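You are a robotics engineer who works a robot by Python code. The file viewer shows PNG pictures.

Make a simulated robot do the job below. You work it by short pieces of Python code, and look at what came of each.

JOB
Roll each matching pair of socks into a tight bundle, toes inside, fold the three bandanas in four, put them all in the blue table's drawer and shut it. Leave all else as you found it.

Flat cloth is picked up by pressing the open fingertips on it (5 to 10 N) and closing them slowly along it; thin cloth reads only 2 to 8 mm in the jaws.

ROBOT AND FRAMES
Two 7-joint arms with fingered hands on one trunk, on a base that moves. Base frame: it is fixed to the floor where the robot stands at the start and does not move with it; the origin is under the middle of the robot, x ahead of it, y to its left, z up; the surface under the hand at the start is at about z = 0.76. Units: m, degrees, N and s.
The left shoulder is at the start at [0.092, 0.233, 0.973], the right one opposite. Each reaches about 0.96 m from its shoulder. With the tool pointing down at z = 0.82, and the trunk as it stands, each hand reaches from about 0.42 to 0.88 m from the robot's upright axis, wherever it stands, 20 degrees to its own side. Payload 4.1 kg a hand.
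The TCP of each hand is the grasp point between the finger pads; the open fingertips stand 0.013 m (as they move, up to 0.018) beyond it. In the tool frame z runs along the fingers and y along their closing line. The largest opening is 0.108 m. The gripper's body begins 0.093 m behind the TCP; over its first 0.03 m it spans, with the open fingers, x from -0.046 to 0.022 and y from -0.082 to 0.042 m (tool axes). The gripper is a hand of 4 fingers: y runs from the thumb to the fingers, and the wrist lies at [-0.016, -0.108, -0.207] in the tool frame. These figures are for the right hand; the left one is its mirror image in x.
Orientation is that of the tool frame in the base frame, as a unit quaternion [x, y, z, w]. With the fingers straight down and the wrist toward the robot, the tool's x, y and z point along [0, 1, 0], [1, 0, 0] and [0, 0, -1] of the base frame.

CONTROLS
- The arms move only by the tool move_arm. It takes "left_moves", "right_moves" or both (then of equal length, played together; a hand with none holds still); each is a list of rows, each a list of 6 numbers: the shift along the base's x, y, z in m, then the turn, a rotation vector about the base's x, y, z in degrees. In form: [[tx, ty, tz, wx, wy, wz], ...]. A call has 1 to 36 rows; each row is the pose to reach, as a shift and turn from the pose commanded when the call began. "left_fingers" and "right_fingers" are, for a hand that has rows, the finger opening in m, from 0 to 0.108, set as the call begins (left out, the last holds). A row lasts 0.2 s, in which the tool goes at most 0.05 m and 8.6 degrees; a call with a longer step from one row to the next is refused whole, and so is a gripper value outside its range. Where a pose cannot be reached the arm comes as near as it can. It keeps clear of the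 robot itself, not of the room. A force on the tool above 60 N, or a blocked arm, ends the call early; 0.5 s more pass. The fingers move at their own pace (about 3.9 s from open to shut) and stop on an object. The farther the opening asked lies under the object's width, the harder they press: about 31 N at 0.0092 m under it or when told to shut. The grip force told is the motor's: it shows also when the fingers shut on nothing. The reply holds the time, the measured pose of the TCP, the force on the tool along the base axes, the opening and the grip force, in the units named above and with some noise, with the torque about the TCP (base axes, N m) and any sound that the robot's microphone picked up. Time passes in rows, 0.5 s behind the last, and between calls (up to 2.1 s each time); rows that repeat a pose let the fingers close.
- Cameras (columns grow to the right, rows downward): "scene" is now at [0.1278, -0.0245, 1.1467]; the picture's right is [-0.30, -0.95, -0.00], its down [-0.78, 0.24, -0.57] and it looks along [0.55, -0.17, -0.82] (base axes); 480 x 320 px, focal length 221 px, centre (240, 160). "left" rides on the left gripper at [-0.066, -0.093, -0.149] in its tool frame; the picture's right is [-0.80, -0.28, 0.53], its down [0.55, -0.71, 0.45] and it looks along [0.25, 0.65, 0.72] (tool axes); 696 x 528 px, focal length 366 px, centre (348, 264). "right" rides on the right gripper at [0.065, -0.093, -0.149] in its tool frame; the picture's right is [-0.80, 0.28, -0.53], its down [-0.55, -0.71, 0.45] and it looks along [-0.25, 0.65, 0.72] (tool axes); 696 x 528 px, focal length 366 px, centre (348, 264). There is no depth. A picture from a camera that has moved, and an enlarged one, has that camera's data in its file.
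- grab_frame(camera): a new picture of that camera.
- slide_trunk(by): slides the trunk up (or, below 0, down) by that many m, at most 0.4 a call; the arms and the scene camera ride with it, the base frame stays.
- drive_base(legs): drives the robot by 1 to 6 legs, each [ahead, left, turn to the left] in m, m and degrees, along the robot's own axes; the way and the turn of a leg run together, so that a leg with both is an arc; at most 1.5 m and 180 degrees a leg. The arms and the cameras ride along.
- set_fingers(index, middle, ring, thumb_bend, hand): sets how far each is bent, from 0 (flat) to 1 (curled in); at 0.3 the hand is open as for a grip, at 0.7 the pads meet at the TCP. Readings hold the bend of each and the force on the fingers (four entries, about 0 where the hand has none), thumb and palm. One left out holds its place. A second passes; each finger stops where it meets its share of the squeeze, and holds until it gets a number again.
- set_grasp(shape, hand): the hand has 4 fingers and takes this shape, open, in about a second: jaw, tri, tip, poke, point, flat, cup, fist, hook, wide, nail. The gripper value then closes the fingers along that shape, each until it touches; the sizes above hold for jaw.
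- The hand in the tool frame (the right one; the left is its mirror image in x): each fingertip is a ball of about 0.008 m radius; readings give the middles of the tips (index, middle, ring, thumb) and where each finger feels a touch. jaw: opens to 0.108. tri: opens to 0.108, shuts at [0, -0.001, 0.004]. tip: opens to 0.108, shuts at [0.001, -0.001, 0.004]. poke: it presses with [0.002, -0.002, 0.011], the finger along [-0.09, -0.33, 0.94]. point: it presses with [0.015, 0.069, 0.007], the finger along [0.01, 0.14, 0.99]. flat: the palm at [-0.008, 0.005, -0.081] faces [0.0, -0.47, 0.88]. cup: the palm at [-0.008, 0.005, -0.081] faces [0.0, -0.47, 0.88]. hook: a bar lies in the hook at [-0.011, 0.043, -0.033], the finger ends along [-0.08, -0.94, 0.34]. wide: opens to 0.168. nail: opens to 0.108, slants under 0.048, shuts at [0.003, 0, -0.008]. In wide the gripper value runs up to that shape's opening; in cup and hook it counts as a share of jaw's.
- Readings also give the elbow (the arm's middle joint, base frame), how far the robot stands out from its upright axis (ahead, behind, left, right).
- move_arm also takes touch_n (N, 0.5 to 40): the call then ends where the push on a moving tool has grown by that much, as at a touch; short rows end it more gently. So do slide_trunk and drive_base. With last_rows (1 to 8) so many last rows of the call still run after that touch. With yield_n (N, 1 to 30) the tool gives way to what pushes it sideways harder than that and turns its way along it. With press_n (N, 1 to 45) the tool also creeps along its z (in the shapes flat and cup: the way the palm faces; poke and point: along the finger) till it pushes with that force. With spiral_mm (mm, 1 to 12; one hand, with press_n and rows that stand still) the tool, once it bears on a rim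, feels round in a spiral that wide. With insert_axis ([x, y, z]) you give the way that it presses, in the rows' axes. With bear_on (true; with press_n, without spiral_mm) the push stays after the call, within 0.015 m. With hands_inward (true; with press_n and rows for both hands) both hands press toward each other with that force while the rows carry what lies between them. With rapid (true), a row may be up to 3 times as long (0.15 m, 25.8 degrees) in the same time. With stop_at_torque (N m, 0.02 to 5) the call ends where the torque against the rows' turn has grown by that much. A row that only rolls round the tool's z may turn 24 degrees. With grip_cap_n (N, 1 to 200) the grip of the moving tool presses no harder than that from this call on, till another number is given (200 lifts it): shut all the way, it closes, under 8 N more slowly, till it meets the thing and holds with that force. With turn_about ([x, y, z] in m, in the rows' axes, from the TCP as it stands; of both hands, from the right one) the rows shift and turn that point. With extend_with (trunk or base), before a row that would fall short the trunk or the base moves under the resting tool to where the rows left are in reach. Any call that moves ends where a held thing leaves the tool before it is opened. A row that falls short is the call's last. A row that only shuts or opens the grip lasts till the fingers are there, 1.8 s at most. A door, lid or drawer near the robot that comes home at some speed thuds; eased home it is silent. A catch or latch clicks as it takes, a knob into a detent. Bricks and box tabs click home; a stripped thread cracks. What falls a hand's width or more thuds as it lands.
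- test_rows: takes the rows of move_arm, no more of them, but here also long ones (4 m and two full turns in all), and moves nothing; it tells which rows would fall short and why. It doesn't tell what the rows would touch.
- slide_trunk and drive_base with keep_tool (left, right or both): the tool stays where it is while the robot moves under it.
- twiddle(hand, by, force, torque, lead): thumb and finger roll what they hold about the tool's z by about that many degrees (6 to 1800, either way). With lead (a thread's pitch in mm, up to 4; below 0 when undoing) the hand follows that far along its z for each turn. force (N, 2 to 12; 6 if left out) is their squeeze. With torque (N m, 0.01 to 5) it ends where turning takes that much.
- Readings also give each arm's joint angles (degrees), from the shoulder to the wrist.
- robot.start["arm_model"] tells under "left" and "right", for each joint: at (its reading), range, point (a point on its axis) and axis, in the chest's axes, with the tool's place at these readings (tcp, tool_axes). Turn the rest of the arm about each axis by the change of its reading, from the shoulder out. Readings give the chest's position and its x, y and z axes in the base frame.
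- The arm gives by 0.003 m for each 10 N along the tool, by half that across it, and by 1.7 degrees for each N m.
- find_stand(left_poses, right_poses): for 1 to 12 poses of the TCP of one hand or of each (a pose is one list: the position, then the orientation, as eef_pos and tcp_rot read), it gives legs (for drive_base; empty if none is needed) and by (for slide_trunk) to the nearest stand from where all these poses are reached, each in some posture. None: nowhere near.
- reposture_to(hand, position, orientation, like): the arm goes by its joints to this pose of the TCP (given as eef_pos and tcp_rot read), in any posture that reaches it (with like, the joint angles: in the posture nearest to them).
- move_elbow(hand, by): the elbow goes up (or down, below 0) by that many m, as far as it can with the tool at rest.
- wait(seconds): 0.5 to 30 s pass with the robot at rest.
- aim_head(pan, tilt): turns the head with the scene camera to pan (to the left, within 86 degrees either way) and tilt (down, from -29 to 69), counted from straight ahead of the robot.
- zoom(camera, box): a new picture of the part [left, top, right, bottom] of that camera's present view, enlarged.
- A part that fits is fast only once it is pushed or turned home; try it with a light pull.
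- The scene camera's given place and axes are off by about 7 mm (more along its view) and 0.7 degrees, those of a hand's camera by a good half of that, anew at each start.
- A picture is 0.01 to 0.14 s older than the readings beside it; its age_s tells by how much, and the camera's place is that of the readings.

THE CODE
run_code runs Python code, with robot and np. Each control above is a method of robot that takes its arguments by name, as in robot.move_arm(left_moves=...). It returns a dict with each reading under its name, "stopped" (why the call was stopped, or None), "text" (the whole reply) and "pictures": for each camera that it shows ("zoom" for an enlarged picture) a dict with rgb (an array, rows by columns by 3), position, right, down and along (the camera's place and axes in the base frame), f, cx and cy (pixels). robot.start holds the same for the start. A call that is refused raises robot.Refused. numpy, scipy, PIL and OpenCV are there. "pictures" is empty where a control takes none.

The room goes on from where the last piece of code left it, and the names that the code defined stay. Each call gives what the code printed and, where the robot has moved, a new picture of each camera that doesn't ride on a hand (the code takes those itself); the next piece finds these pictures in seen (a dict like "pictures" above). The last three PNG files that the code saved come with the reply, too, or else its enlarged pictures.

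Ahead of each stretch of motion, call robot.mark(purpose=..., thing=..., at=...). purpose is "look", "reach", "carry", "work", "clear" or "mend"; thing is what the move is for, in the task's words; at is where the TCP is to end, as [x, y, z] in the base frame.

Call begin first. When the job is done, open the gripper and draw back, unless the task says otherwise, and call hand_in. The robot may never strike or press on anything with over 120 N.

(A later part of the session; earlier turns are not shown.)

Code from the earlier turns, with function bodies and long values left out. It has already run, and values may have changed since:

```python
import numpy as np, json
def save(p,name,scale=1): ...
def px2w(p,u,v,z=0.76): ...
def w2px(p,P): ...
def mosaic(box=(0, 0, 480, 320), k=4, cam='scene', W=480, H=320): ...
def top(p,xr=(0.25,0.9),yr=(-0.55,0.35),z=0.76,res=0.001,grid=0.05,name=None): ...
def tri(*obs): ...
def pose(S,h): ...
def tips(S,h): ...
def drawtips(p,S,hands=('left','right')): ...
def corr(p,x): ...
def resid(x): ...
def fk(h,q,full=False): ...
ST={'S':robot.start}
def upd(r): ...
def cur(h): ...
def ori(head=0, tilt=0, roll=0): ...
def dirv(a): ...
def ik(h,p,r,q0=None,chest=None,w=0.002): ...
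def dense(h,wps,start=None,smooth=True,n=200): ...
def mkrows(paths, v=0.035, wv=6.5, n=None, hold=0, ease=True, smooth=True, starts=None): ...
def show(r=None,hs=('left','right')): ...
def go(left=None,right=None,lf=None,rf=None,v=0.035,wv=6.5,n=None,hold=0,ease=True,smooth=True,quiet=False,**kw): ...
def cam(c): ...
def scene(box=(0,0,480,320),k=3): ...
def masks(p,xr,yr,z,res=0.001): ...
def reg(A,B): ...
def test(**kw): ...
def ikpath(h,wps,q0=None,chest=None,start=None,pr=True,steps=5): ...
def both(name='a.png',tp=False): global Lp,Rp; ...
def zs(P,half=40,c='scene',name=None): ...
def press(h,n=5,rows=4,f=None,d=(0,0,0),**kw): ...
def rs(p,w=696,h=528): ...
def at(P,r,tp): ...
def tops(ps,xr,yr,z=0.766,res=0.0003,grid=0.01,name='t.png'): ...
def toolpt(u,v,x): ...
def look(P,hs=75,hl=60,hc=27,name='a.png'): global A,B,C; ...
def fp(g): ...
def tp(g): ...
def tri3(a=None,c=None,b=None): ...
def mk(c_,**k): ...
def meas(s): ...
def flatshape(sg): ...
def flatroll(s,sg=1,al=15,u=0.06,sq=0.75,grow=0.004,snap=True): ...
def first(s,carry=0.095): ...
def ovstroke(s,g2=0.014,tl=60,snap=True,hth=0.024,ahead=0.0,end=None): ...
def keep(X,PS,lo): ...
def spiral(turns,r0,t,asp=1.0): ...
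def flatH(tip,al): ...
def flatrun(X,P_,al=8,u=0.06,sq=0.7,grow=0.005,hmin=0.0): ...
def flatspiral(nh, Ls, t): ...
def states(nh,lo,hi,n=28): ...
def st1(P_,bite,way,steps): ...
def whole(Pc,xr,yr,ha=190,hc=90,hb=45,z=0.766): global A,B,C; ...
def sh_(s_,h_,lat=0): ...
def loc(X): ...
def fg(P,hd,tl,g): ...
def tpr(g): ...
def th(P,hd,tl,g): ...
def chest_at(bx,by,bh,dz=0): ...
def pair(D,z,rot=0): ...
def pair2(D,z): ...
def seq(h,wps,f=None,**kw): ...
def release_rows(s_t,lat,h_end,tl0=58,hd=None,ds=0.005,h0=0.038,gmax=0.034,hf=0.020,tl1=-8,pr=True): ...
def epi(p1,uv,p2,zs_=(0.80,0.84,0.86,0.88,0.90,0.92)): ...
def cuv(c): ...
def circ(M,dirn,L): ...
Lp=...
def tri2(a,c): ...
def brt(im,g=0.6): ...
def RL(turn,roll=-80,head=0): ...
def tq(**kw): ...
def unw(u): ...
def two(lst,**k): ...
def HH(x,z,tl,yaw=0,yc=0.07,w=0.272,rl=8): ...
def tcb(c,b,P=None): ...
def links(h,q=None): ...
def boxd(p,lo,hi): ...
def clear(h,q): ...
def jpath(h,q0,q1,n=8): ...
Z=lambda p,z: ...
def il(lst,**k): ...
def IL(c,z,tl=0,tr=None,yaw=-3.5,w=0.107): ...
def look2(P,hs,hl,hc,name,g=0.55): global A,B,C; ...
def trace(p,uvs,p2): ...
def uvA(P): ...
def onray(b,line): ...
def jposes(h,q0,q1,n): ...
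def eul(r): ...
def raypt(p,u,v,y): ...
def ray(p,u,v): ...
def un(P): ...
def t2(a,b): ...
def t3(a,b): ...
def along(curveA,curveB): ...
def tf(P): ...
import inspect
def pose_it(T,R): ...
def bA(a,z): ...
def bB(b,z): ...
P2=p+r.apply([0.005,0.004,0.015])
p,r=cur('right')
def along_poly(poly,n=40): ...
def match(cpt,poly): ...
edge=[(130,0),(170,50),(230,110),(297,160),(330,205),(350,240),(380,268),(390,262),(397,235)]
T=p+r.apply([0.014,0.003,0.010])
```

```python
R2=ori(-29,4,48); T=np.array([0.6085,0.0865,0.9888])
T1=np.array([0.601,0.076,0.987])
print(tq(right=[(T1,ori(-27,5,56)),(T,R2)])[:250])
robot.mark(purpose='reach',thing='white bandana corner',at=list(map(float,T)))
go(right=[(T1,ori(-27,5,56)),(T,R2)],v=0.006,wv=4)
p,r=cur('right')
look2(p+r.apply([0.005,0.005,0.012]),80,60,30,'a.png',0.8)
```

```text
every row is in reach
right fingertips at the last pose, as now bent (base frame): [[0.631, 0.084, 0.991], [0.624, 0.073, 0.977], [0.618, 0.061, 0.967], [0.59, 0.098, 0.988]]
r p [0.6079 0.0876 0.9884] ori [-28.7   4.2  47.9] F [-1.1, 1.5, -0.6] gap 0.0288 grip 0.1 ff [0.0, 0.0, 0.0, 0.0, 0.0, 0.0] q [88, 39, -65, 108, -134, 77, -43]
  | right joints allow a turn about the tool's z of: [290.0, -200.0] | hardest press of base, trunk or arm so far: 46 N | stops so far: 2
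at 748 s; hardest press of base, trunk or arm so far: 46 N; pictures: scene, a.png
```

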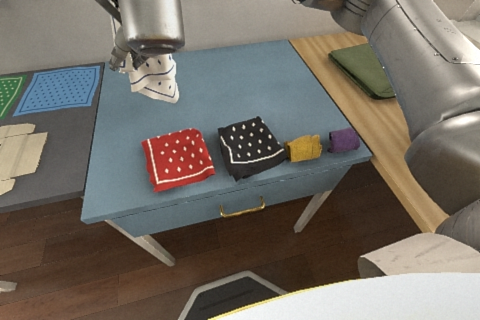

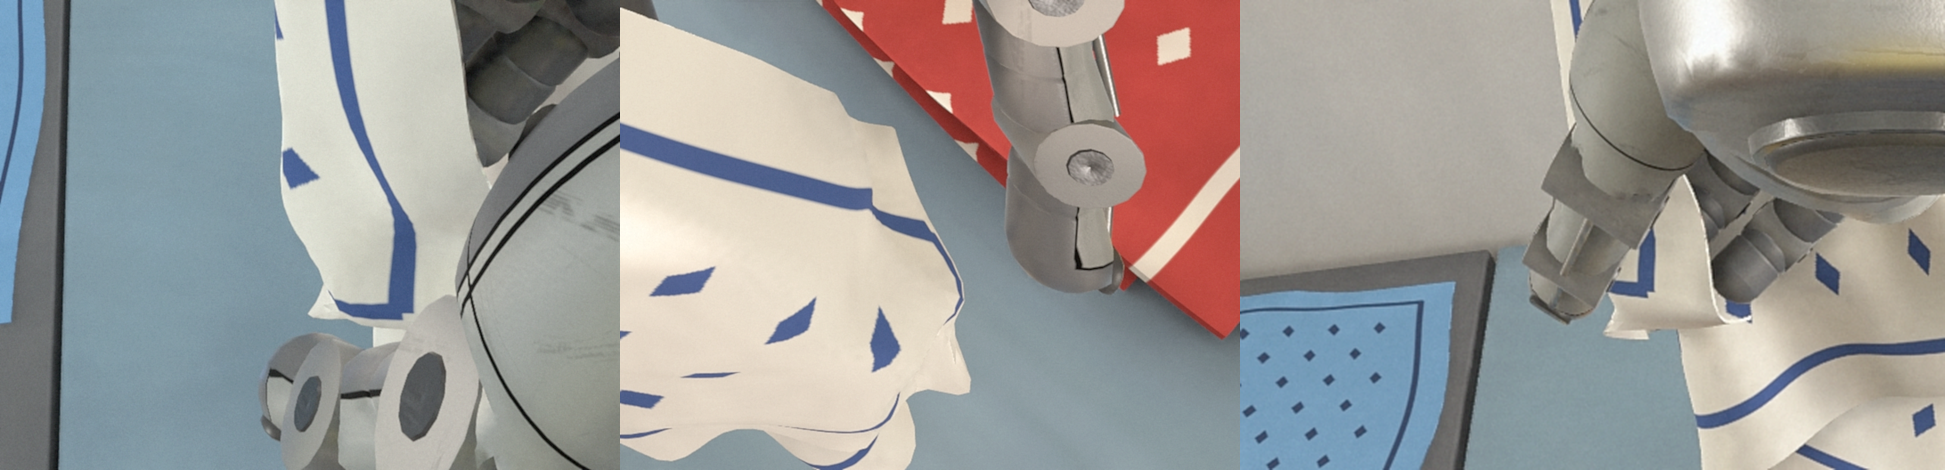

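```python
for nm,k in [('bc',dict(a=(412,318),c=(926,225),b=(1652,295))),('bl',dict(a=(402,215),c=(871,197))),('dia',dict(a=(299,168),c=(884,340))),('knee',dict(c=(895,128),b=(1720,305))),('tip',dict(a=(310,316),c=(969,391)))]:
    o=tri3(**k); print(nm,o,tf(o[0]))
```

```text
bc (array([0.6015, 0.0832, 0.9735]), [0.0003, 0.0013, 0.0013]) [-0.0159 -0.0024  0.005 ]
bl (array([0.6063, 0.077 , 0.9977]), [0.0009, 0.0009]) [ 0.0003  0.003  -0.0139]
dia (array([0.6251, 0.0933, 0.9944]), [0.0001, 0.0001]) [0.014  0.0119 0.0052]
knee (array([0.5911, 0.0664, 0.9735]), [0.0001, 0.0001]) [-0.0291 -0.0035 -0.0096]
tip (array([0.6201, 0.1043, 0.9542]), [0.0005, 0.0005]) [-0.0114  0.0052  0.0379]
at 748 s; hardest press of base, trunk or arm so far: 46 N; pictures: none, as the robot has not moved
```

```python
T=p+r.apply([-0.009,0.001,-0.001])
robot.mark(purpose='reach',thing='white bandana corner',at=list(map(float,T)))
go(right=[(T,r)],rf=0.0,n=2,hold=6,grip_cap_n=15)
S=ST['S']; print(S['right_fingertips'],S['right_finger forces'])
p,r=cur('right')
look2(p+r.apply([0.005,0.005,0.012]),80,60,30,'a.png',0.8)
```

```text
r p [0.6057 0.0806 0.9823] ori [-28.8   4.1  48.1] F [-2.3, 2.0, 1.4] gap 0.0 grip 15.3 ff [0.0, 0.0, 0.1, 0.0, 0.0, 0.0] q [88, 40, -65, 109, -135, 77, -42]
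  | right joints allow a turn about the tool's z of: [290.0, -200.0] | hardest press of base, trunk or arm so far: 46 N | stops so far: 2
[[0.01, 0.002, 0.0047], [-0.0108, 0.0026, 0.0045], [-0.0274, -0.0003, 0.0012], [0.0007, -0.0071, 0.0043]] [0.0, 0.0, 0.1, 0.0, 0.0, 0.0]
at 750 s; hardest press of base, trunk or arm so far: 46 N; pictures: scene, a.png
```

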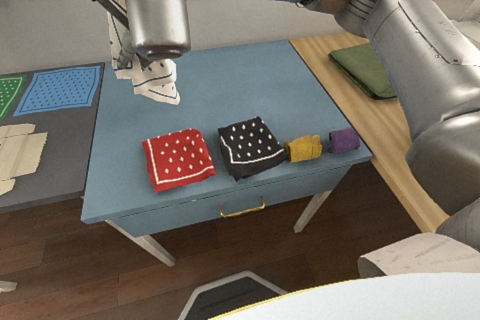

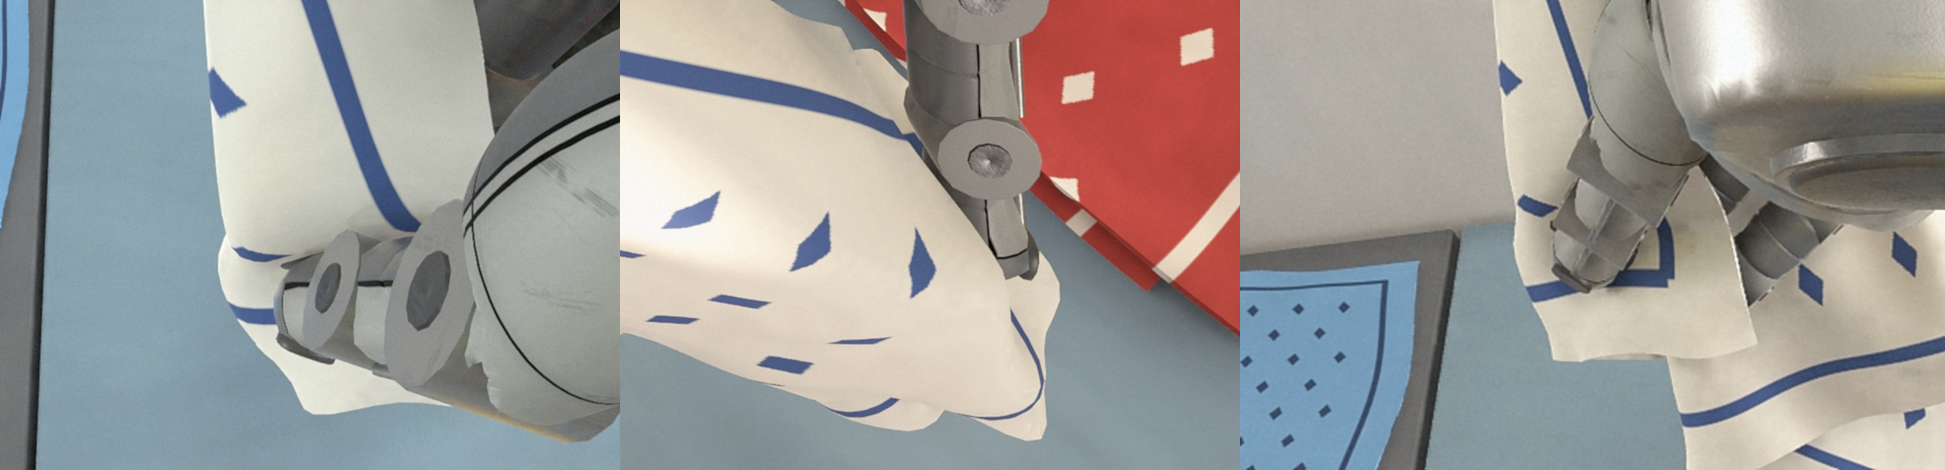

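```python
h=HH(0.62,1.095,-5,yc=0,w=0.262); print(h)
```

```text
((array([0.62 , 0.131, 1.095]), Rotation.from_matrix(array([[ 0.0121,  0.9962,  0.0863],
                            [ 0.9903, -0.    , -0.1392],
                            [-0.1386,  0.0872, -0.9865]]))), (array([ 0.62 , -0.131,  1.095]), Rotation.from_matrix(array([[-0.0121,  0.9962,  0.0863],
                            [ 0.9903,  0.    ,  0.1392],
                            [ 0.1386,  0.0872, -0.9865]]))))
at 750 s; hardest press of base, trunk or arm so far: 46 N; pictures: none, as the robot has not moved
```

```python
Lw=[(np.array([0.655,0.04,1.232]),ori(-85,-5,0)),(np.array([0.645,0.08,1.215]),ori(-55,-5,-3)),(np.array([0.632,0.115,1.165]),ori(-22,-5,-6)),h[0]]
Rw=[(np.array([0.592,0.02,1.012]),ori(-22,2,42)),(np.array([0.592,-0.06,1.065]),ori(-12,-1,30)),(np.array([0.605,-0.11,1.10]),ori(-4,-4,17)),h[1]]
print(tq(left=Lw,right=Rw)[:700]); ikpath('left',Lw); ikpath('right',Rw)
```

```text
every row is in reach
left fingertips at the last pose, as now bent (base frame): [[0.624, 0.129, 1.09], [0.619, 0.141, 1.089], [0.619, 0.16, 1.09], [0.608, 0.13, 1.089]]
right fingertips at the last pose, as now bent (base frame): [[0.622, -0.121, 1.093], [0.623, -0.14, 1.089], [0.62, -0.158, 1.091], [0.613, -0.13, 1.091]]
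l [0.655 0.04  1.232] [-85.  -5.   0.] [ 123   19 -100    4  162 -104  -57] err 0.023 3.1 elb [0.38 0.15 1.3 ]
l [0.645 0.08  1.215] [-55.  -5.  -3.] [ 123   20 -111    4  162  -98  -35] err 0.066 9.3 elb [0.39 0.16 1.3 ]
l [0.632 0.115 1.165] [-22.  -5.  -6.] [ 122   18 -128    4  162  -93   -8] err 0.117 16.8 elb [0.4  0.16 1.28]
l [0.62  0.131 1.095] [-0. -5. -8.] [ 117   14 -141    4  162  -90   13] err 0.154 22.5 elb [0.41 0.14 1.24]
r [0.592 0.02  1.012] [-22.   2.  42.] [  89   51  -64  112 -124   71  -57] err 0.000 0.0 elb [ 0.4  -0.41  1.16]
r [ 0.592 -0.06   1.065] [-12.  -1.  30.] [  92   62  -62  107 -107   69  -88] err 0.000 0.0 elb [ 0.35 -0.46  1.2 ]
r [ 0.605 -0.11   1.1  ] [-4. -4. 17.] [  96   65  -63  100 -100   74 -111] err 0.000 0.0 elb [ 0.34 -0.47  1.22]
r [ 0.62  -0.131  1.095] [ 0. -5.  8.] [  97   64  -65   97 -101   76 -120] err 0.000 0.0 elb [ 0.34 -0.46  1.22]
at 751 s; hardest press of base, trunk or arm so far: 46 N; pictures: scene
```

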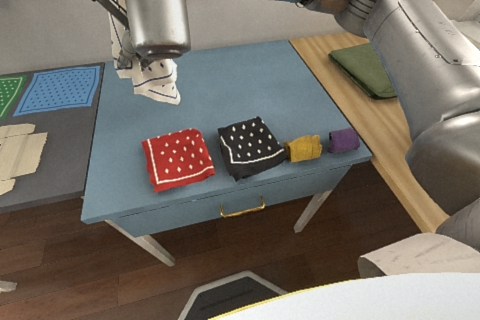

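```python
robot.mark(purpose='work',thing='white bandana (spread it)',at=[0.62,-0.131,1.095])
go(left=Lw,right=Rw,v=0.025,wv=6)
S=ST['S']; print(S['left_elbow'],S['right_elbow'],S['left_fingertips'],S['right_fingertips'])
both('a.png'); B=zs([0.62,0,0.97],80,name='b.png')
```

```text
l p [0.6177 0.1319 1.0943] ori [-0.2 -5.  -7.7] F [-0.8, 0.6, 0.8] gap 0.0 grip 14.7 ff [0.0, 0.1, 0.0, 0.0, 0.0, 0.0] q [76, 51, -38, 119, 62, -100, 73]
r p [ 0.6198 -0.1306  1.0948] ori [ 0.  -5.3  8.2] F [-0.5, 1.9, -0.3] gap 0.0 grip 15.2 ff [0.0, 0.0, 0.1, 0.0, 0.0, 0.0] q [98, 64, -65, 98, -102, 76, -120]
  | left joints allow a turn about the tool's z of: [220.0, -140.0] | right joints allow a turn about the tool's z of: [320.0, -40.0] | hardest press of base, trunk or arm so far: 46 N | stops so far: 2
[0.385, 0.441, 1.096] [0.34, -0.466, 1.225] [[-0.0027, 0.0055, 0.0039], [0.0101, -0.0007, 0.003], [0.0279, 0.0009, -0.0001], [-0.0007, -0.0109, 0.004]] [[0.0074, 0.0043, 0.0053], [-0.009, 0.0025, 0.005], [-0.0274, -0.0003, 0.0012], [0.0011, -0.0064, 0.0044]]
at 756 s; hardest press of base, trunk or arm so far: 46 N; pictures: scene, a.png, b.png
```

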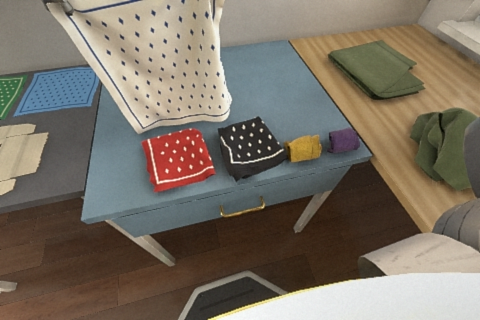

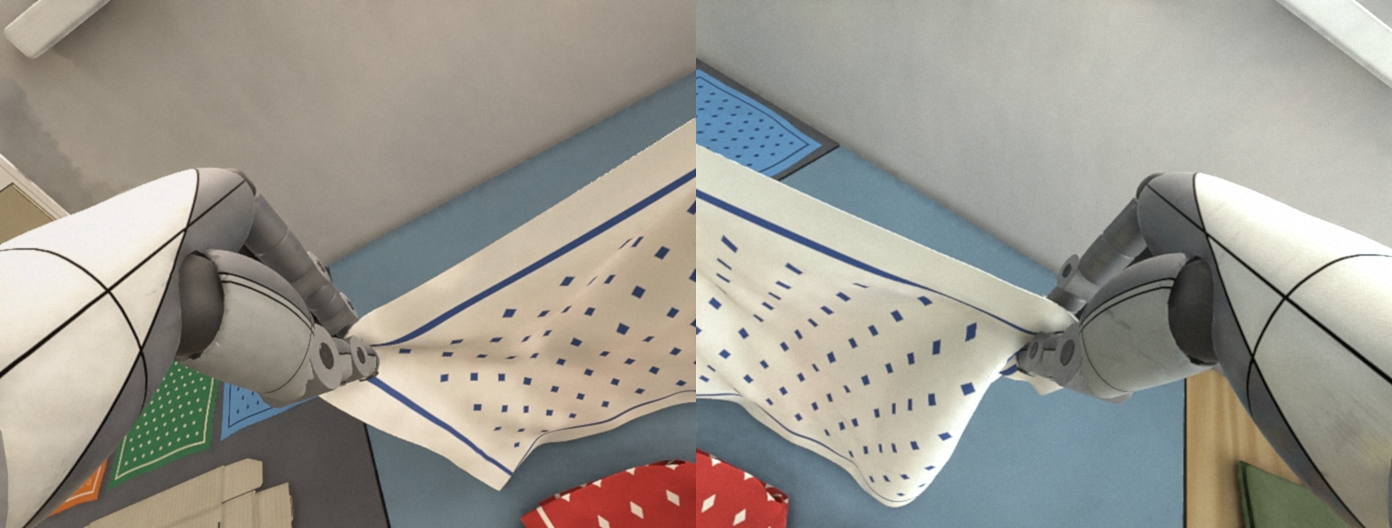

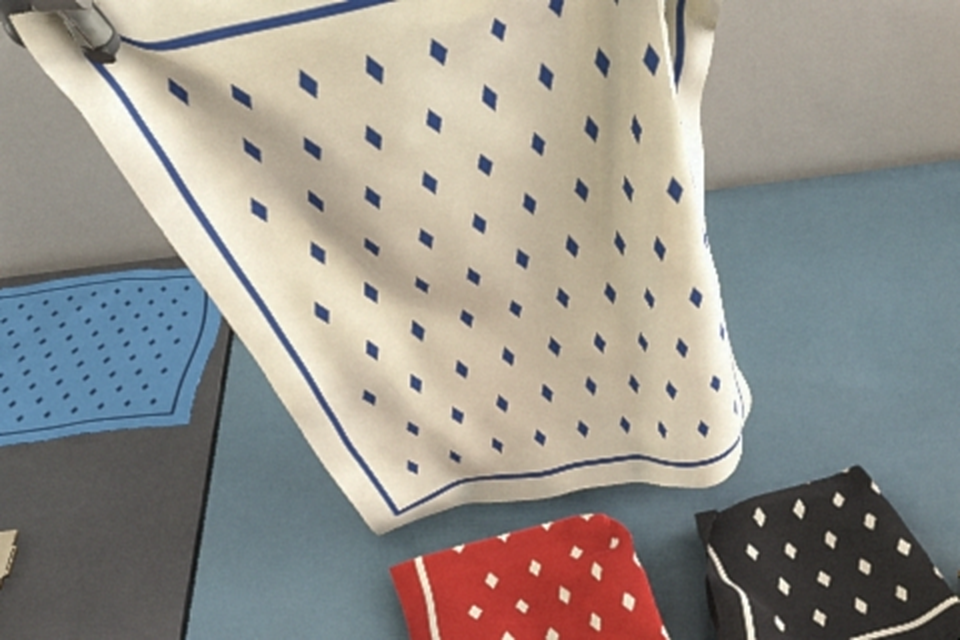

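```python
h=HH(0.62,1.095,-5,yc=0,w=0.28)
for rl in (-10,-18,-25):
    print(rl,tq(left=[h[0]],right=[(h[1][0],ori(0,-5,rl))])[:200])
q=ik('right',h[1][0],ori(0,-5,-18)); print(q)
print(links('right',q[0]) if isinstance(q,tuple) else None)
print(links('left',np.array(ST['S']['left_joint angles'])))
```

```text
-10 every row is in reach
left fingertips at the last pose, as now bent (base frame): [[0.626, 0.137, 1.09], [0.62, 0.149, 1.089], [0.621, 0.168, 1.091], [0.611, 0.139, 1.09]]
right fingertips at the last
-18 every row is in reach
left fingertips at the last pose, as now bent (base frame): [[0.626, 0.137, 1.09], [0.62, 0.149, 1.089], [0.621, 0.168, 1.091], [0.611, 0.139, 1.09]]
right fingertips at the last
-25 every row is in reach
left fingertips at the last pose, as now bent (base frame): [[0.626, 0.137, 1.09], [0.62, 0.149, 1.089], [0.621, 0.168, 1.091], [0.611, 0.139, 1.09]]
right fingertips at the last
(array([ 107.7513,   54.662 ,  -74.5757,   93.6551, -109.7411,   92.683 , -125.9345]), np.float64(1.1961401648829373e-06), np.float64(0.0004278083809431714))
[[ 0.0414 -0.1646  1.0763]
 [ 0.0621 -0.2297  1.1036]
 [ 0.1487 -0.2882  1.1512]
 [ 0.3659 -0.3976  1.2682]
 [ 0.4357 -0.318   1.2986]
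 [ 0.4937 -0.0917  1.289 ]
 [ 0.5304 -0.1053  1.2504]]
[[0.0414 0.1667 1.0758]
 [0.0625 0.2355 1.0915]
 [0.1547 0.3039 1.0885]
 [0.3865 0.4419 1.0973]
 [0.4244 0.3537 1.1516]
 [0.4872 0.1773 1.2915]
 [0.5242 0.1714 1.2513]]
at 758 s; hardest press of base, trunk or arm so far: 46 N; pictures: scene
```

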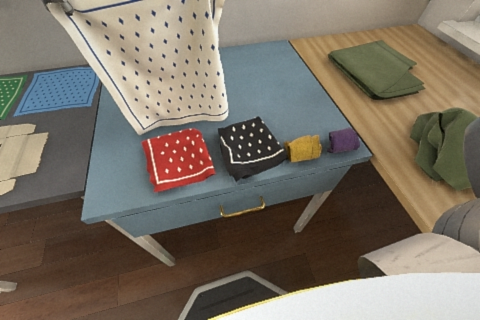

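```python
robot.mark(purpose='work',thing='white bandana (spread it)',at=[0.62,-0.14,1.095])
go(left=[h[0]],right=[(h[1][0],ori(0,-5,-18))],v=0.01,wv=5)
S=ST['S']; print(S['left_fingertips'],S['right_fingertips'])
both('a.png'); B=zs([0.62,0,0.97],80,name='b.png')
```

```text
l p [0.6206 0.1401 1.0952] ori [ 0.4 -4.6 -8.2] F [-1.0, -1.0, 0.9] gap 0.0 grip 15.2 ff [0.1, 0.0, 0.0, 0.0, 0.0, 0.1] q [75, 52, -38, 118, 62, -100, 73]
r p [ 0.6208 -0.1397  1.0952] ori [ -0.1  -4.9 -18.4] F [-0.4, 3.3, -1.1] gap 0.0 grip 15.0 ff [0.0, 0.1, 0.1, 0.0, 0.0, 0.0] q [108, 54, -74, 94, -110, 94, -126]
  | left joints allow a turn about the tool's z of: [210.0, -140.0] | right joints allow a turn about the tool's z of: [120.0, -40.0] | hardest press of base, trunk or arm so far: 46 N | stops so far: 2
[[-0.0027, 0.0055, 0.0039], [0.0102, -0.0011, 0.0039], [0.0279, 0.0009, -0.0001], [-0.0014, -0.0101, 0.0035]] [[0.0074, 0.0043, 0.0053], [-0.009, 0.0025, 0.005], [-0.0274, -0.0003, 0.0012], [0.0011, -0.0064, 0.0044]]
at 761 s; hardest press of base, trunk or arm so far: 46 N; pictures: scene, a.png, b.png
```

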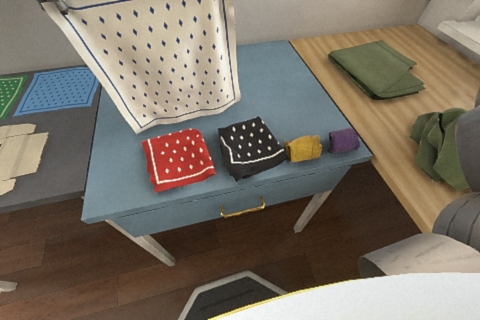

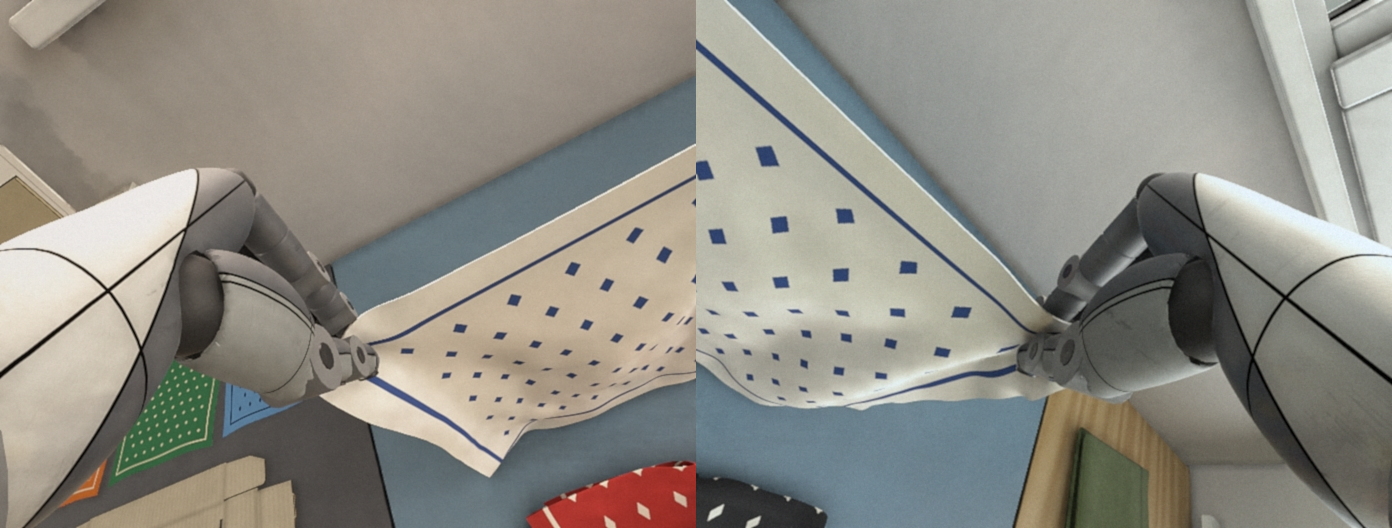

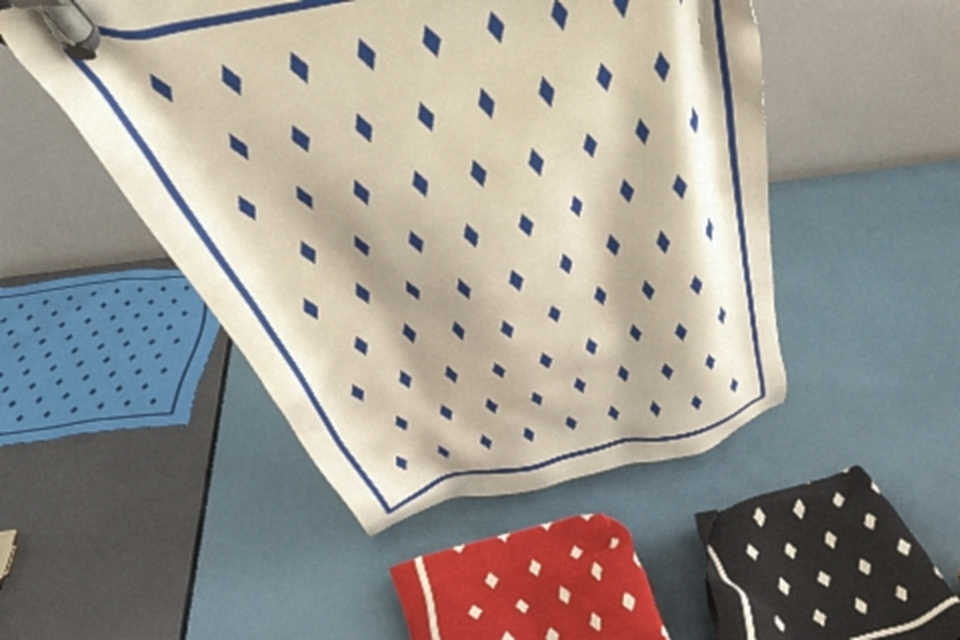

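```python
def two2(lst,yc=0.0,w=0.28,rr=-18):
    L=[];R=[]
    for e in lst:
        x,z,tl=e[:3]; dxr=e[3] if len(e)>3 else 0; dzr=e[4] if len(e)>4 else 0
        L.append((np.array([x,yc+w/2,z]),ori(0,tl,-8))); R.append((np.array([x+dxr,yc-w/2,z+dzr]),ori(0,tl,rr)))
    return dict(left=L,right=R)
lay=two2([(0.622,1.082,-5,-0.008,-0.006),(0.657,1.060,-5,-0.008,-0.008),(0.72,1.0,-5,-0.008,-0.008),(0.785,0.93,-5,-0.008,-0.006),(0.828,0.895,-5,-0.008,-0.004)])
print(tq(**lay)[:500]); ikpath('left',lay['left']); ikpath('right',lay['right'])
```

```text
every row is in reach
left fingertips at the last pose, as now bent (base frame): [[0.833, 0.137, 0.89], [0.827, 0.149, 0.889], [0.828, 0.168, 0.891], [0.818, 0.139, 0.89]]
right fingertips at the last pose, as now bent (base frame): [[0.824, -0.136, 0.885], [0.821, -0.151, 0.89], [0.819, -0.167, 0.899], [0.814, -0.141, 0.887]]
l [0.622 0.14  1.082] [-0. -5. -8.] [ 74  52 -39 118  60 -99  72] err 0.000 0.0 elb [0.38 0.45 1.09]
l [0.657 0.14  1.06 ] [-0. -5. -8.] [ 73  50 -41 113  57 -94  69] err 0.000 0.0 elb [0.39 0.44 1.07]
l [0.72 0.14 1.  ] [-0. -5. -8.] [ 70  46 -46 102  51 -85  63] err 0.000 0.0 elb [0.4  0.42 1.05]
l [0.785 0.14  0.93 ] [-0. -5. -8.] [ 68  40 -50  86  46 -74  57] err 0.000 0.0 elb [0.41 0.39 1.02]
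l [0.828 0.14  0.895] [-0. -5. -8.] [ 70  35 -52  73  46 -66  52] err 0.000 0.0 elb [0.42 0.36 1.01]
r [ 0.614 -0.14   1.076] [  0.  -5. -18.] [ 106   55  -75   96 -111   93 -124] err 0.000 0.0 elb [ 0.37 -0.4   1.26]
r [ 0.649 -0.14   1.052] [  0.  -5. -18.] [ 104   53  -76   91 -114   89 -126] err 0.000 0.0 elb [ 0.38 -0.39  1.24]
r [ 0.712 -0.14   0.992] [  0.  -5. -18.] [  98   47  -78   81 -118   81 -129] err 0.000 0.0 elb [ 0.41 -0.37  1.21]
r [ 0.777 -0.14   0.924] [  0.  -5. -18.] [  93   40  -80   66 -122   72 -134] err 0.000 0.0 elb [ 0.43 -0.34  1.16]
r [ 0.82  -0.14   0.891] [  0.  -5. -18.] [  91   33  -79   52 -123   66 -140] err 0.000 0.0 elb [ 0.44 -0.3   1.13]
at 761 s; hardest press of base, trunk or arm so far: 46 N; pictures: scene
```

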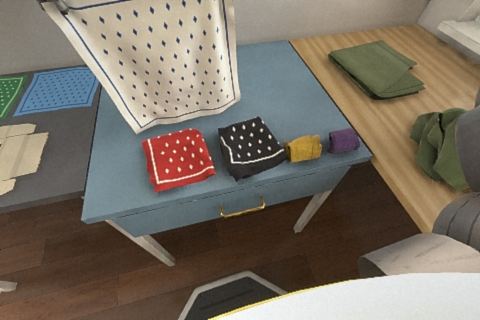

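```python
robot.mark(purpose='work',thing='white bandana (lay it for the first fold)',at=[0.82,-0.14,0.891])
go(**lay,v=0.018)
B=zs([0.70,0,0.78],60,name='b.png')
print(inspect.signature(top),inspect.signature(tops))
```

```text
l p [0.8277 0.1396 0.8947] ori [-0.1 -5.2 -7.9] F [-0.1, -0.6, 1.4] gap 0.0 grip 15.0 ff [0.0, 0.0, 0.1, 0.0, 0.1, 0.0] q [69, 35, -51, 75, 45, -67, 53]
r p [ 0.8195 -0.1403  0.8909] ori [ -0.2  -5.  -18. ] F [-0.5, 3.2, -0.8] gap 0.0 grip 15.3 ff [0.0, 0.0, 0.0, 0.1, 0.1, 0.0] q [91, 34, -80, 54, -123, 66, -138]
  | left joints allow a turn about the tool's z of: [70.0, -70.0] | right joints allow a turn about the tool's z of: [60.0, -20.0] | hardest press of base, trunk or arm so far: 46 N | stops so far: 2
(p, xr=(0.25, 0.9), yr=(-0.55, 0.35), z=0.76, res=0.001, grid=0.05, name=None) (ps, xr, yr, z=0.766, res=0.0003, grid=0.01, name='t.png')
at 766 s; hardest press of base, trunk or arm so far: 46 N; pictures: scene, b.png
```

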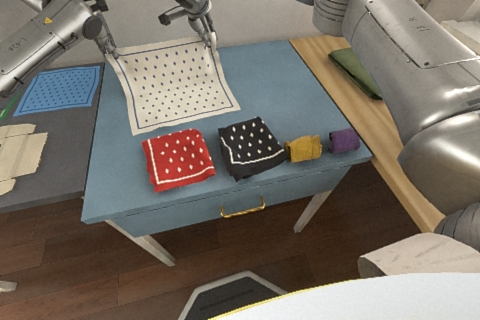

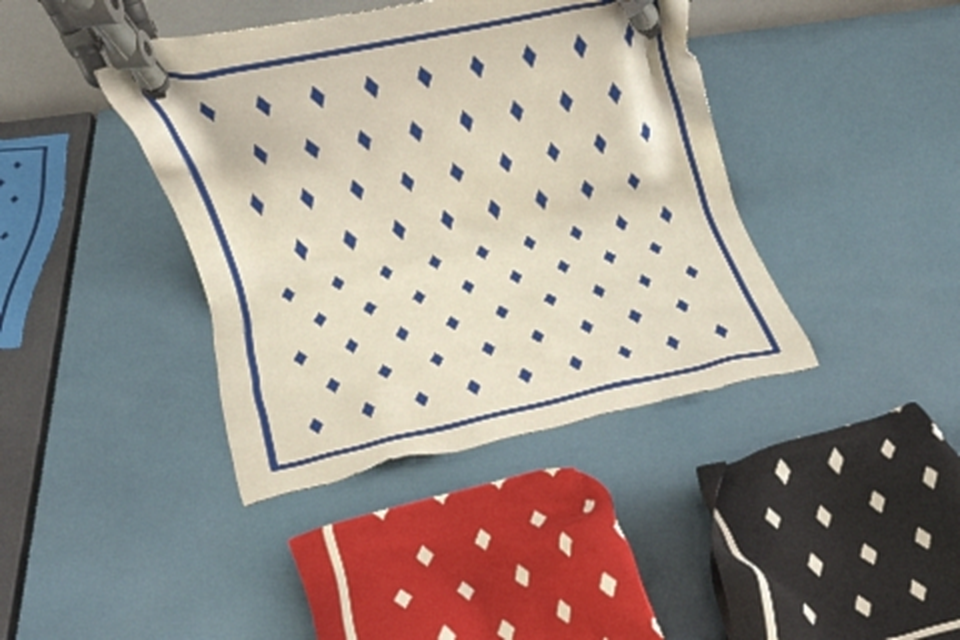

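```python
for nm,(u,v) in dict(L=(245,505),R=(819,366),Lb=(275,468),Rb=(778,351),d1=(316,426),d1r=(721,330),d3=(300,358),d3r=(692,272)).items():
    print(nm,px2w(B,u/2,v/2,0.763))
both('a.png')
```

```text
L [0.6045 0.146  0.763 ]
R [ 0.6223 -0.1912  0.763 ]
Lb [0.6282 0.129  0.763 ]
Rb [ 0.6421 -0.1708  0.763 ]
d1 [0.6554 0.1048 0.763 ]
d1r [ 0.6703 -0.1417  0.763 ]
d3 [0.7166 0.1105 0.763 ]
d3r [ 0.7295 -0.1374  0.763 ]
at 766 s; hardest press of base, trunk or arm so far: 46 N; pictures: a.png
```

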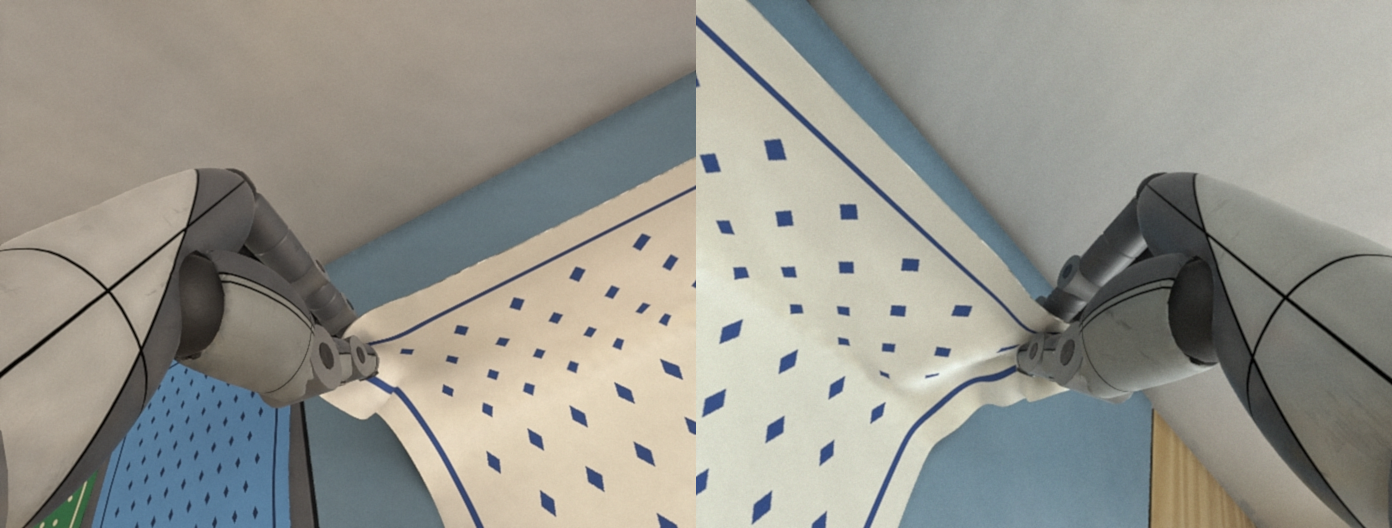

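```python
YW=2.8; E0=np.array([0.6134,-0.0215,0]); ud=dirv(YW); nd=dirv(YW+90)
def wf(lst,w=0.28,rr=-18):
    L=[];R=[]
    for e in lst:
        u,z,tl=e[:3]; du=e[3] if len(e)>3 else 0; dz=e[4] if len(e)>4 else 0; dn=e[5] if len(e)>5 else 0
        c=E0+ud*u+nd*dn+np.array([0,0,z])
        L.append((c+nd*w/2,ori(YW,tl,-8))); R.append((c-nd*w/2+ud*du+np.array([0,0,dz]),ori(YW,tl,rr)))
    return dict(left=L,right=R)
fb=wf([(0.196,0.888,-15,0,-0.008,0.004),(0.166,0.868,-22,0.003,-0.008),(0.122,0.836,-30,0.007,-0.006),(0.079,0.805,-35,0.010,-0.003),(0.052,0.788,-35,0.011,0)])
print(tq(**fb)[:500]); ikpath('left',fb['left']); ikpath('right',fb['right'])
```

```text
every row is in reach
left fingertips at the last pose, as now bent (base frame): [[0.666, 0.119, 0.787], [0.661, 0.131, 0.783], [0.66, 0.149, 0.785], [0.653, 0.12, 0.779]]
right fingertips at the last pose, as now bent (base frame): [[0.69, -0.154, 0.785], [0.686, -0.169, 0.788], [0.68, -0.185, 0.795], [0.68, -0.16, 0.782]]
l [0.8021 0.1319 0.888 ] [  3. -15.  -8.] [ 62  37 -51  87  29 -67  65] err 0.000 0.0 elb [0.4  0.39 0.97]
l [0.7724 0.1264 0.868 ] [  3. -22.  -8.] [ 55  38 -52  96  15 -66  71] err 0.000 0.0 elb [0.37 0.4  0.93]
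l [0.7284 0.1243 0.836 ] [  3. -30.  -8.] [ 45  38 -53 103  -2 -64  78] err 0.000 0.0 elb [0.33 0.42 0.88]
l [0.6855 0.1222 0.805 ] [  3. -35.  -8.] [ 37  38 -55 108 -16 -63  82] err 0.000 0.0 elb [0.29 0.43 0.84]
l [0.6585 0.1209 0.788 ] [  3. -35.  -8.] [ 34  38 -56 110 -19 -65  83] err 0.000 0.0 elb [0.27 0.43 0.83]
r [ 0.8158 -0.1478  0.88  ] [  3. -15. -18.] [  89   39  -83   66 -134   62 -125] err 0.000 0.0 elb [ 0.43 -0.34  1.13]
r [ 0.789  -0.1531  0.86  ] [  3. -22. -18.] [  87   43  -84   80 -147   65 -111] err 0.000 0.0 elb [ 0.42 -0.37  1.12]
r [ 0.7491 -0.155   0.83  ] [  3. -30. -18.] [  83   45  -86   94 -162   74  -96] err 0.000 0.0 elb [ 0.42 -0.39  1.1 ]
r [ 0.7091 -0.157   0.802 ] [  3. -35. -18.] [  96   38 -113  101 -162   79  -68] err 0.000 0.0 elb [ 0.43 -0.33  1.16]
r [ 0.6832 -0.1583  0.788 ] [  3. -35. -18.] [  98   36 -117  105 -162   82  -63] err 0.000 0.0 elb [ 0.43 -0.32  1.16]
at 766 s; hardest press of base, trunk or arm so far: 46 N; pictures: scene
```

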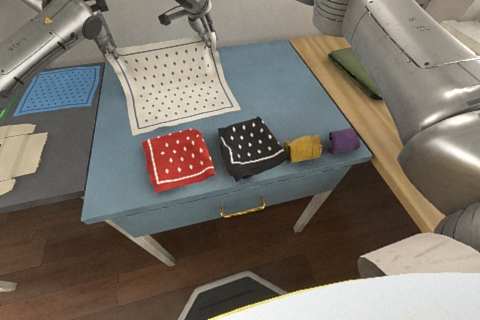

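```python
robot.mark(purpose='work',thing='white bandana (first fold)',at=list(map(float,fb['right'][-1][0])))
go(**fb,v=0.016)
S=ST['S']; print(S['left_elbow'],S['right_elbow'])
B=zs([0.68,-0.02,0.78],50,name='b.png'); both('a.png')
```

```text
l p [0.6581 0.1212 0.7883] ori [  2.7 -35.1  -7.9] F [-0.6, -2.7, 0.7] gap 0.0 grip 14.9 ff [0.0, 0.1, 0.0, 0.0, 0.0, 0.1] q [34, 39, -57, 111, -20, -65, 85]
r p [ 0.6827 -0.1587  0.7884] ori [  3.  -34.8 -18.1] F [0.0, 3.5, -0.4] gap 0.0 grip 15.0 ff [0.0, 0.0, 0.0, 0.1, 0.0, 0.0] q [95, 39, -113, 106, -164, 83, -67]
  | left joints allow a turn about the tool's z of: [350.0, -110.0] | right joints allow a turn about the tool's z of: [320.0, -20.0] | hardest press of base, trunk or arm so far: 46 N | stops so far: 2
[0.274, 0.437, 0.836] [0.428, -0.337, 1.149]
at 770 s; hardest press of base, trunk or arm so far: 46 N; pictures: scene, b.png, a.png
```

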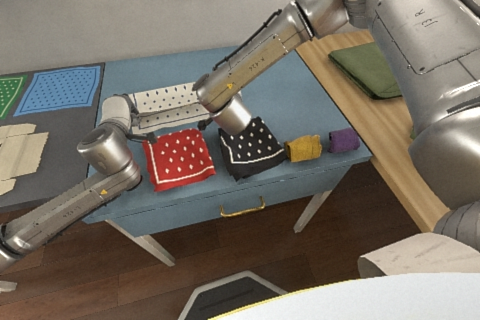

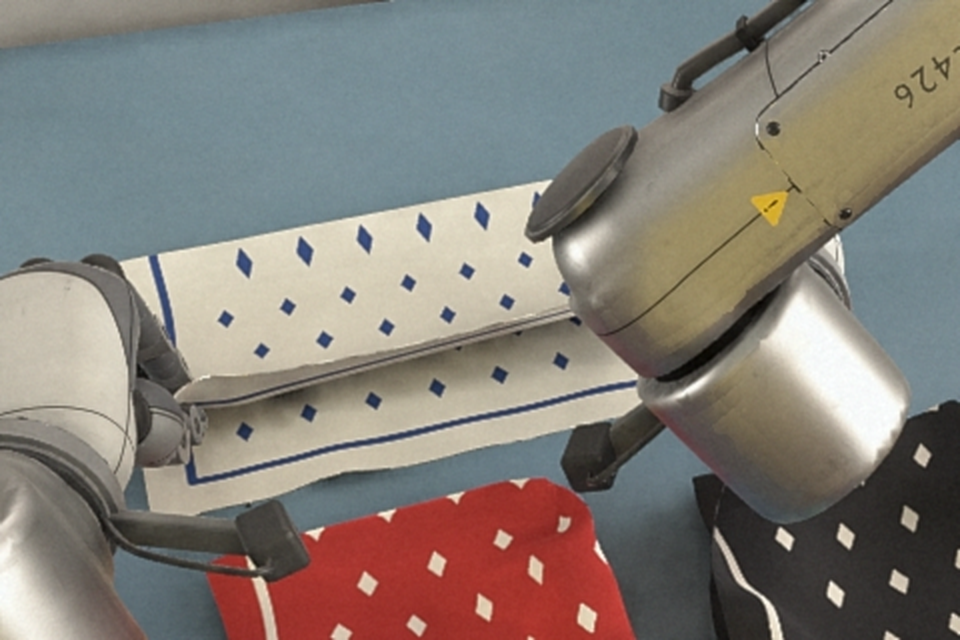

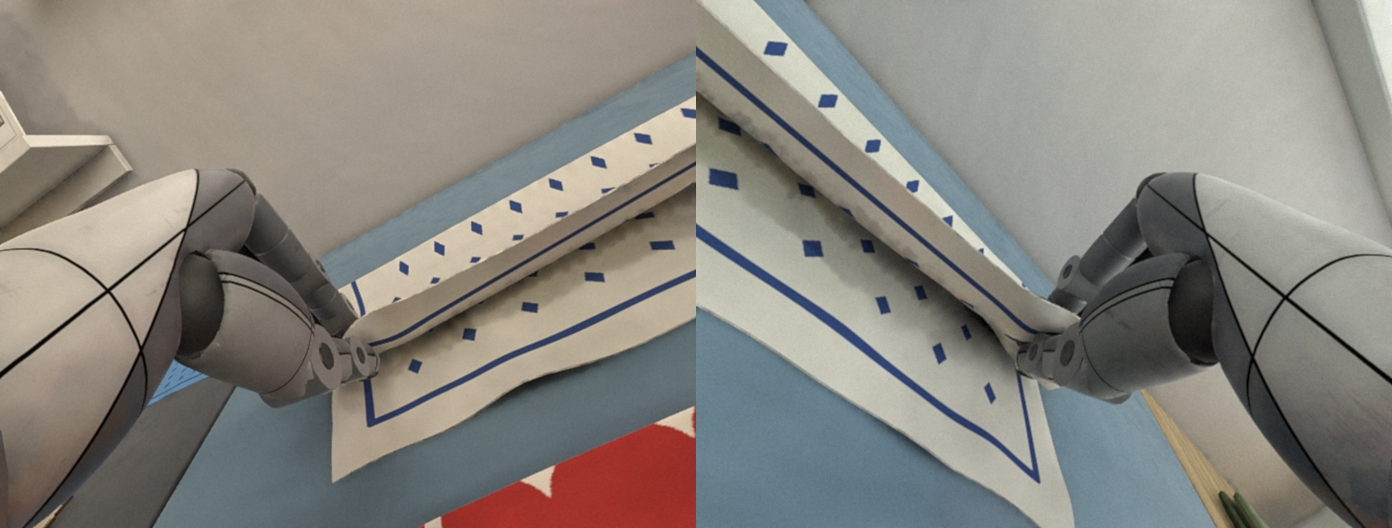

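```python
def un(P): d=np.array(P)-E0; return round(float(d[:2]@ud[:2]),4),round(float(d[:2]@nd[:2]),4)
for nm,(u,v,z) in dict(r2=(262,351,0.769),r3=(226,319,0.77),r3b=(525,260,0.77),r2b=(507,302,0.769),r4=(245,262,0.778),low1=(245,431,0.763),low1b=(562,361,0.763),lowc=(193,481,0.763),bl=(168,320,0.77)).items():
    print(nm,un(px2w(B,u/2,v/2,z)))
print(un([0.7166,0.1105,0]),un([0.7295,-0.1374,0]),un([0.6282,0.129,0]),un([0.6421,-0.1708,0]))
print(tri((B,226/2,319/2),(Lp,404,268)) )
```

```text
r2 (0.0924, 0.1051)
r3 (0.121, 0.1193)
r3b (0.1172, -0.0344)
r2b (0.0889, -0.0185)
r4 (0.152, 0.1038)
low1 (0.0454, 0.1207)
low1b (0.0434, -0.0357)
lowc (0.0201, 0.1475)
bl (0.1297, 0.1471)
(0.1095, 0.1268) (0.1103, -0.1214) (0.0221, 0.1496) (0.0214, -0.1505)
(array([0.6864, 0.0889, 0.8012]), [0.0064, 0.0064])
at 770 s; hardest press of base, trunk or arm so far: 46 N; pictures: none, as the robot has not moved
```

```python
f1=wf([(0.041,0.785,-35,0.011,0.001,0.002)])
f2=wf([(0.013,0.797,-29,0.011,0.001,0.002),(0.0,0.83,-15,0.011,0,0.002)],w=0.285,rr=-14)
up=dict(left=[(E0+ud*0.03+nd*0.15+[0,0,0.885],ori(-35,-3,0))],right=[(E0+ud*0.02-nd*0.15+[0,0,0.885],ori(30,-3,0))])
allw=dict(left=f1['left']+f2['left']+up['left'],right=f1['right']+f2['right']+up['right'])
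print(tq(**allw)[:600]); ikpath('left',allw['left']); ikpath('right',allw['right'])
```

```text
every row is in reach
left fingertips at the last pose, as now bent (base frame): [[0.64, 0.125, 0.88], [0.642, 0.139, 0.881], [0.653, 0.153, 0.884], [0.627, 0.135, 0.88]]
right fingertips at the last pose, as now bent (base frame): [[0.64, -0.163, 0.88], [0.647, -0.179, 0.88], [0.654, -0.194, 0.884], [0.635, -0.173, 0.881]]
l [0.6474 0.1223 0.785 ] [  3. -35.  -8.] [ 34  39 -57 112 -20 -65  85] err 0.000 0.0 elb [0.27 0.44 0.83]
l [0.6193 0.1235 0.797 ] [  3. -29.  -8.] [ 35  41 -57 119 -11 -73  81] err 0.000 0.0 elb [0.27 0.45 0.84]
l [0.6063 0.1228 0.83  ] [  3. -15.  -8.] [ 42  42 -52 125  13 -85  77] err 0.000 0.0 elb [0.31 0.45 0.88]
l [0.636  0.1298 0.885 ] [-35.  -3.   0.] [ 58  52 -48 115  57 -70  35] err 0.000 0.0 elb [0.35 0.47 0.99]
r [ 0.6721 -0.1568  0.786 ] [  3. -35. -18.] [  98   36 -118  106 -162   84  -62] err 0.000 0.0 elb [ 0.43 -0.31  1.16]
r [ 0.6442 -0.1607  0.798 ] [  3. -29. -14.] [ 101   42 -117  112 -158   78  -63] err 0.000 0.0 elb [ 0.42 -0.34  1.19]
r [ 0.6313 -0.1613  0.83  ] [  3. -15. -14.] [ 108   46 -116  109 -137   64  -78] err 0.000 0.0 elb [ 0.4  -0.35  1.24]
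r [ 0.6407 -0.1703  0.885 ] [30. -3.  0.] [ 105   64 -115   94  -82   25 -159] err 0.000 0.0 elb [ 0.34 -0.46  1.24]
at 770 s; hardest press of base, trunk or arm so far: 46 N; pictures: scene
```

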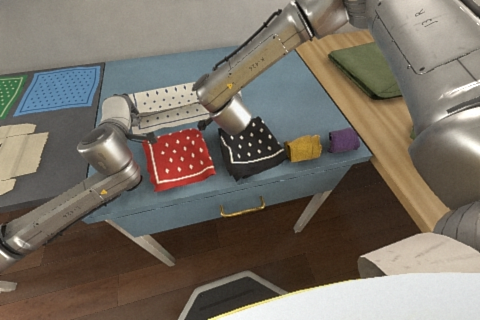

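```python
robot.mark(purpose='work',thing='white bandana (first fold)',at=list(map(float,f1['right'][-1][0])))
go(**f1,v=0.008,quiet=True)
robot.mark(purpose='clear',thing='white bandana',at=list(map(float,up['right'][-1][0])))
go(**f1,lf=0.022,rf=0.022,n=1,hold=3,quiet=True)
go(left=f2['left']+up['left'],right=f2['right']+up['right'],v=0.014,wv=6)
S=ST['S']; print(S['left_elbow'],S['right_elbow'])
B=zs([0.68,-0.02,0.78],50,name='b.png'); both('a.png')
```

```text
l p [0.6361 0.1294 0.8835] ori [-35.   -2.9  -0.4] F [0.0, 0.7, 1.3] gap 0.0221 grip 0.0 ff [0.1, 0.1, 0.0, 0.1, 0.0, 0.1] q [58, 52, -49, 116, 58, -70, 36]
r p [ 0.6411 -0.1706  0.8851] ori [29.8 -3.2  0.1] F [-0.5, 3.0, -1.4] gap 0.0225 grip 0.0 ff [0.1, 0.0, 0.0, 0.0, 0.0, 0.0] q [109, 63, -120, 95, -80, 22, -159]
  | left joints allow a turn about the tool's z of: [200.0, -130.0] | right joints allow a turn about the tool's z of: [0.0, 0.0] | hardest press of base, trunk or arm so far: 46 N | stops so far: 2
[0.346, 0.475, 0.994] [0.338, -0.452, 1.251]
at 776 s; hardest press of base, trunk or arm so far: 46 N; pictures: scene, b.png, a.png
```

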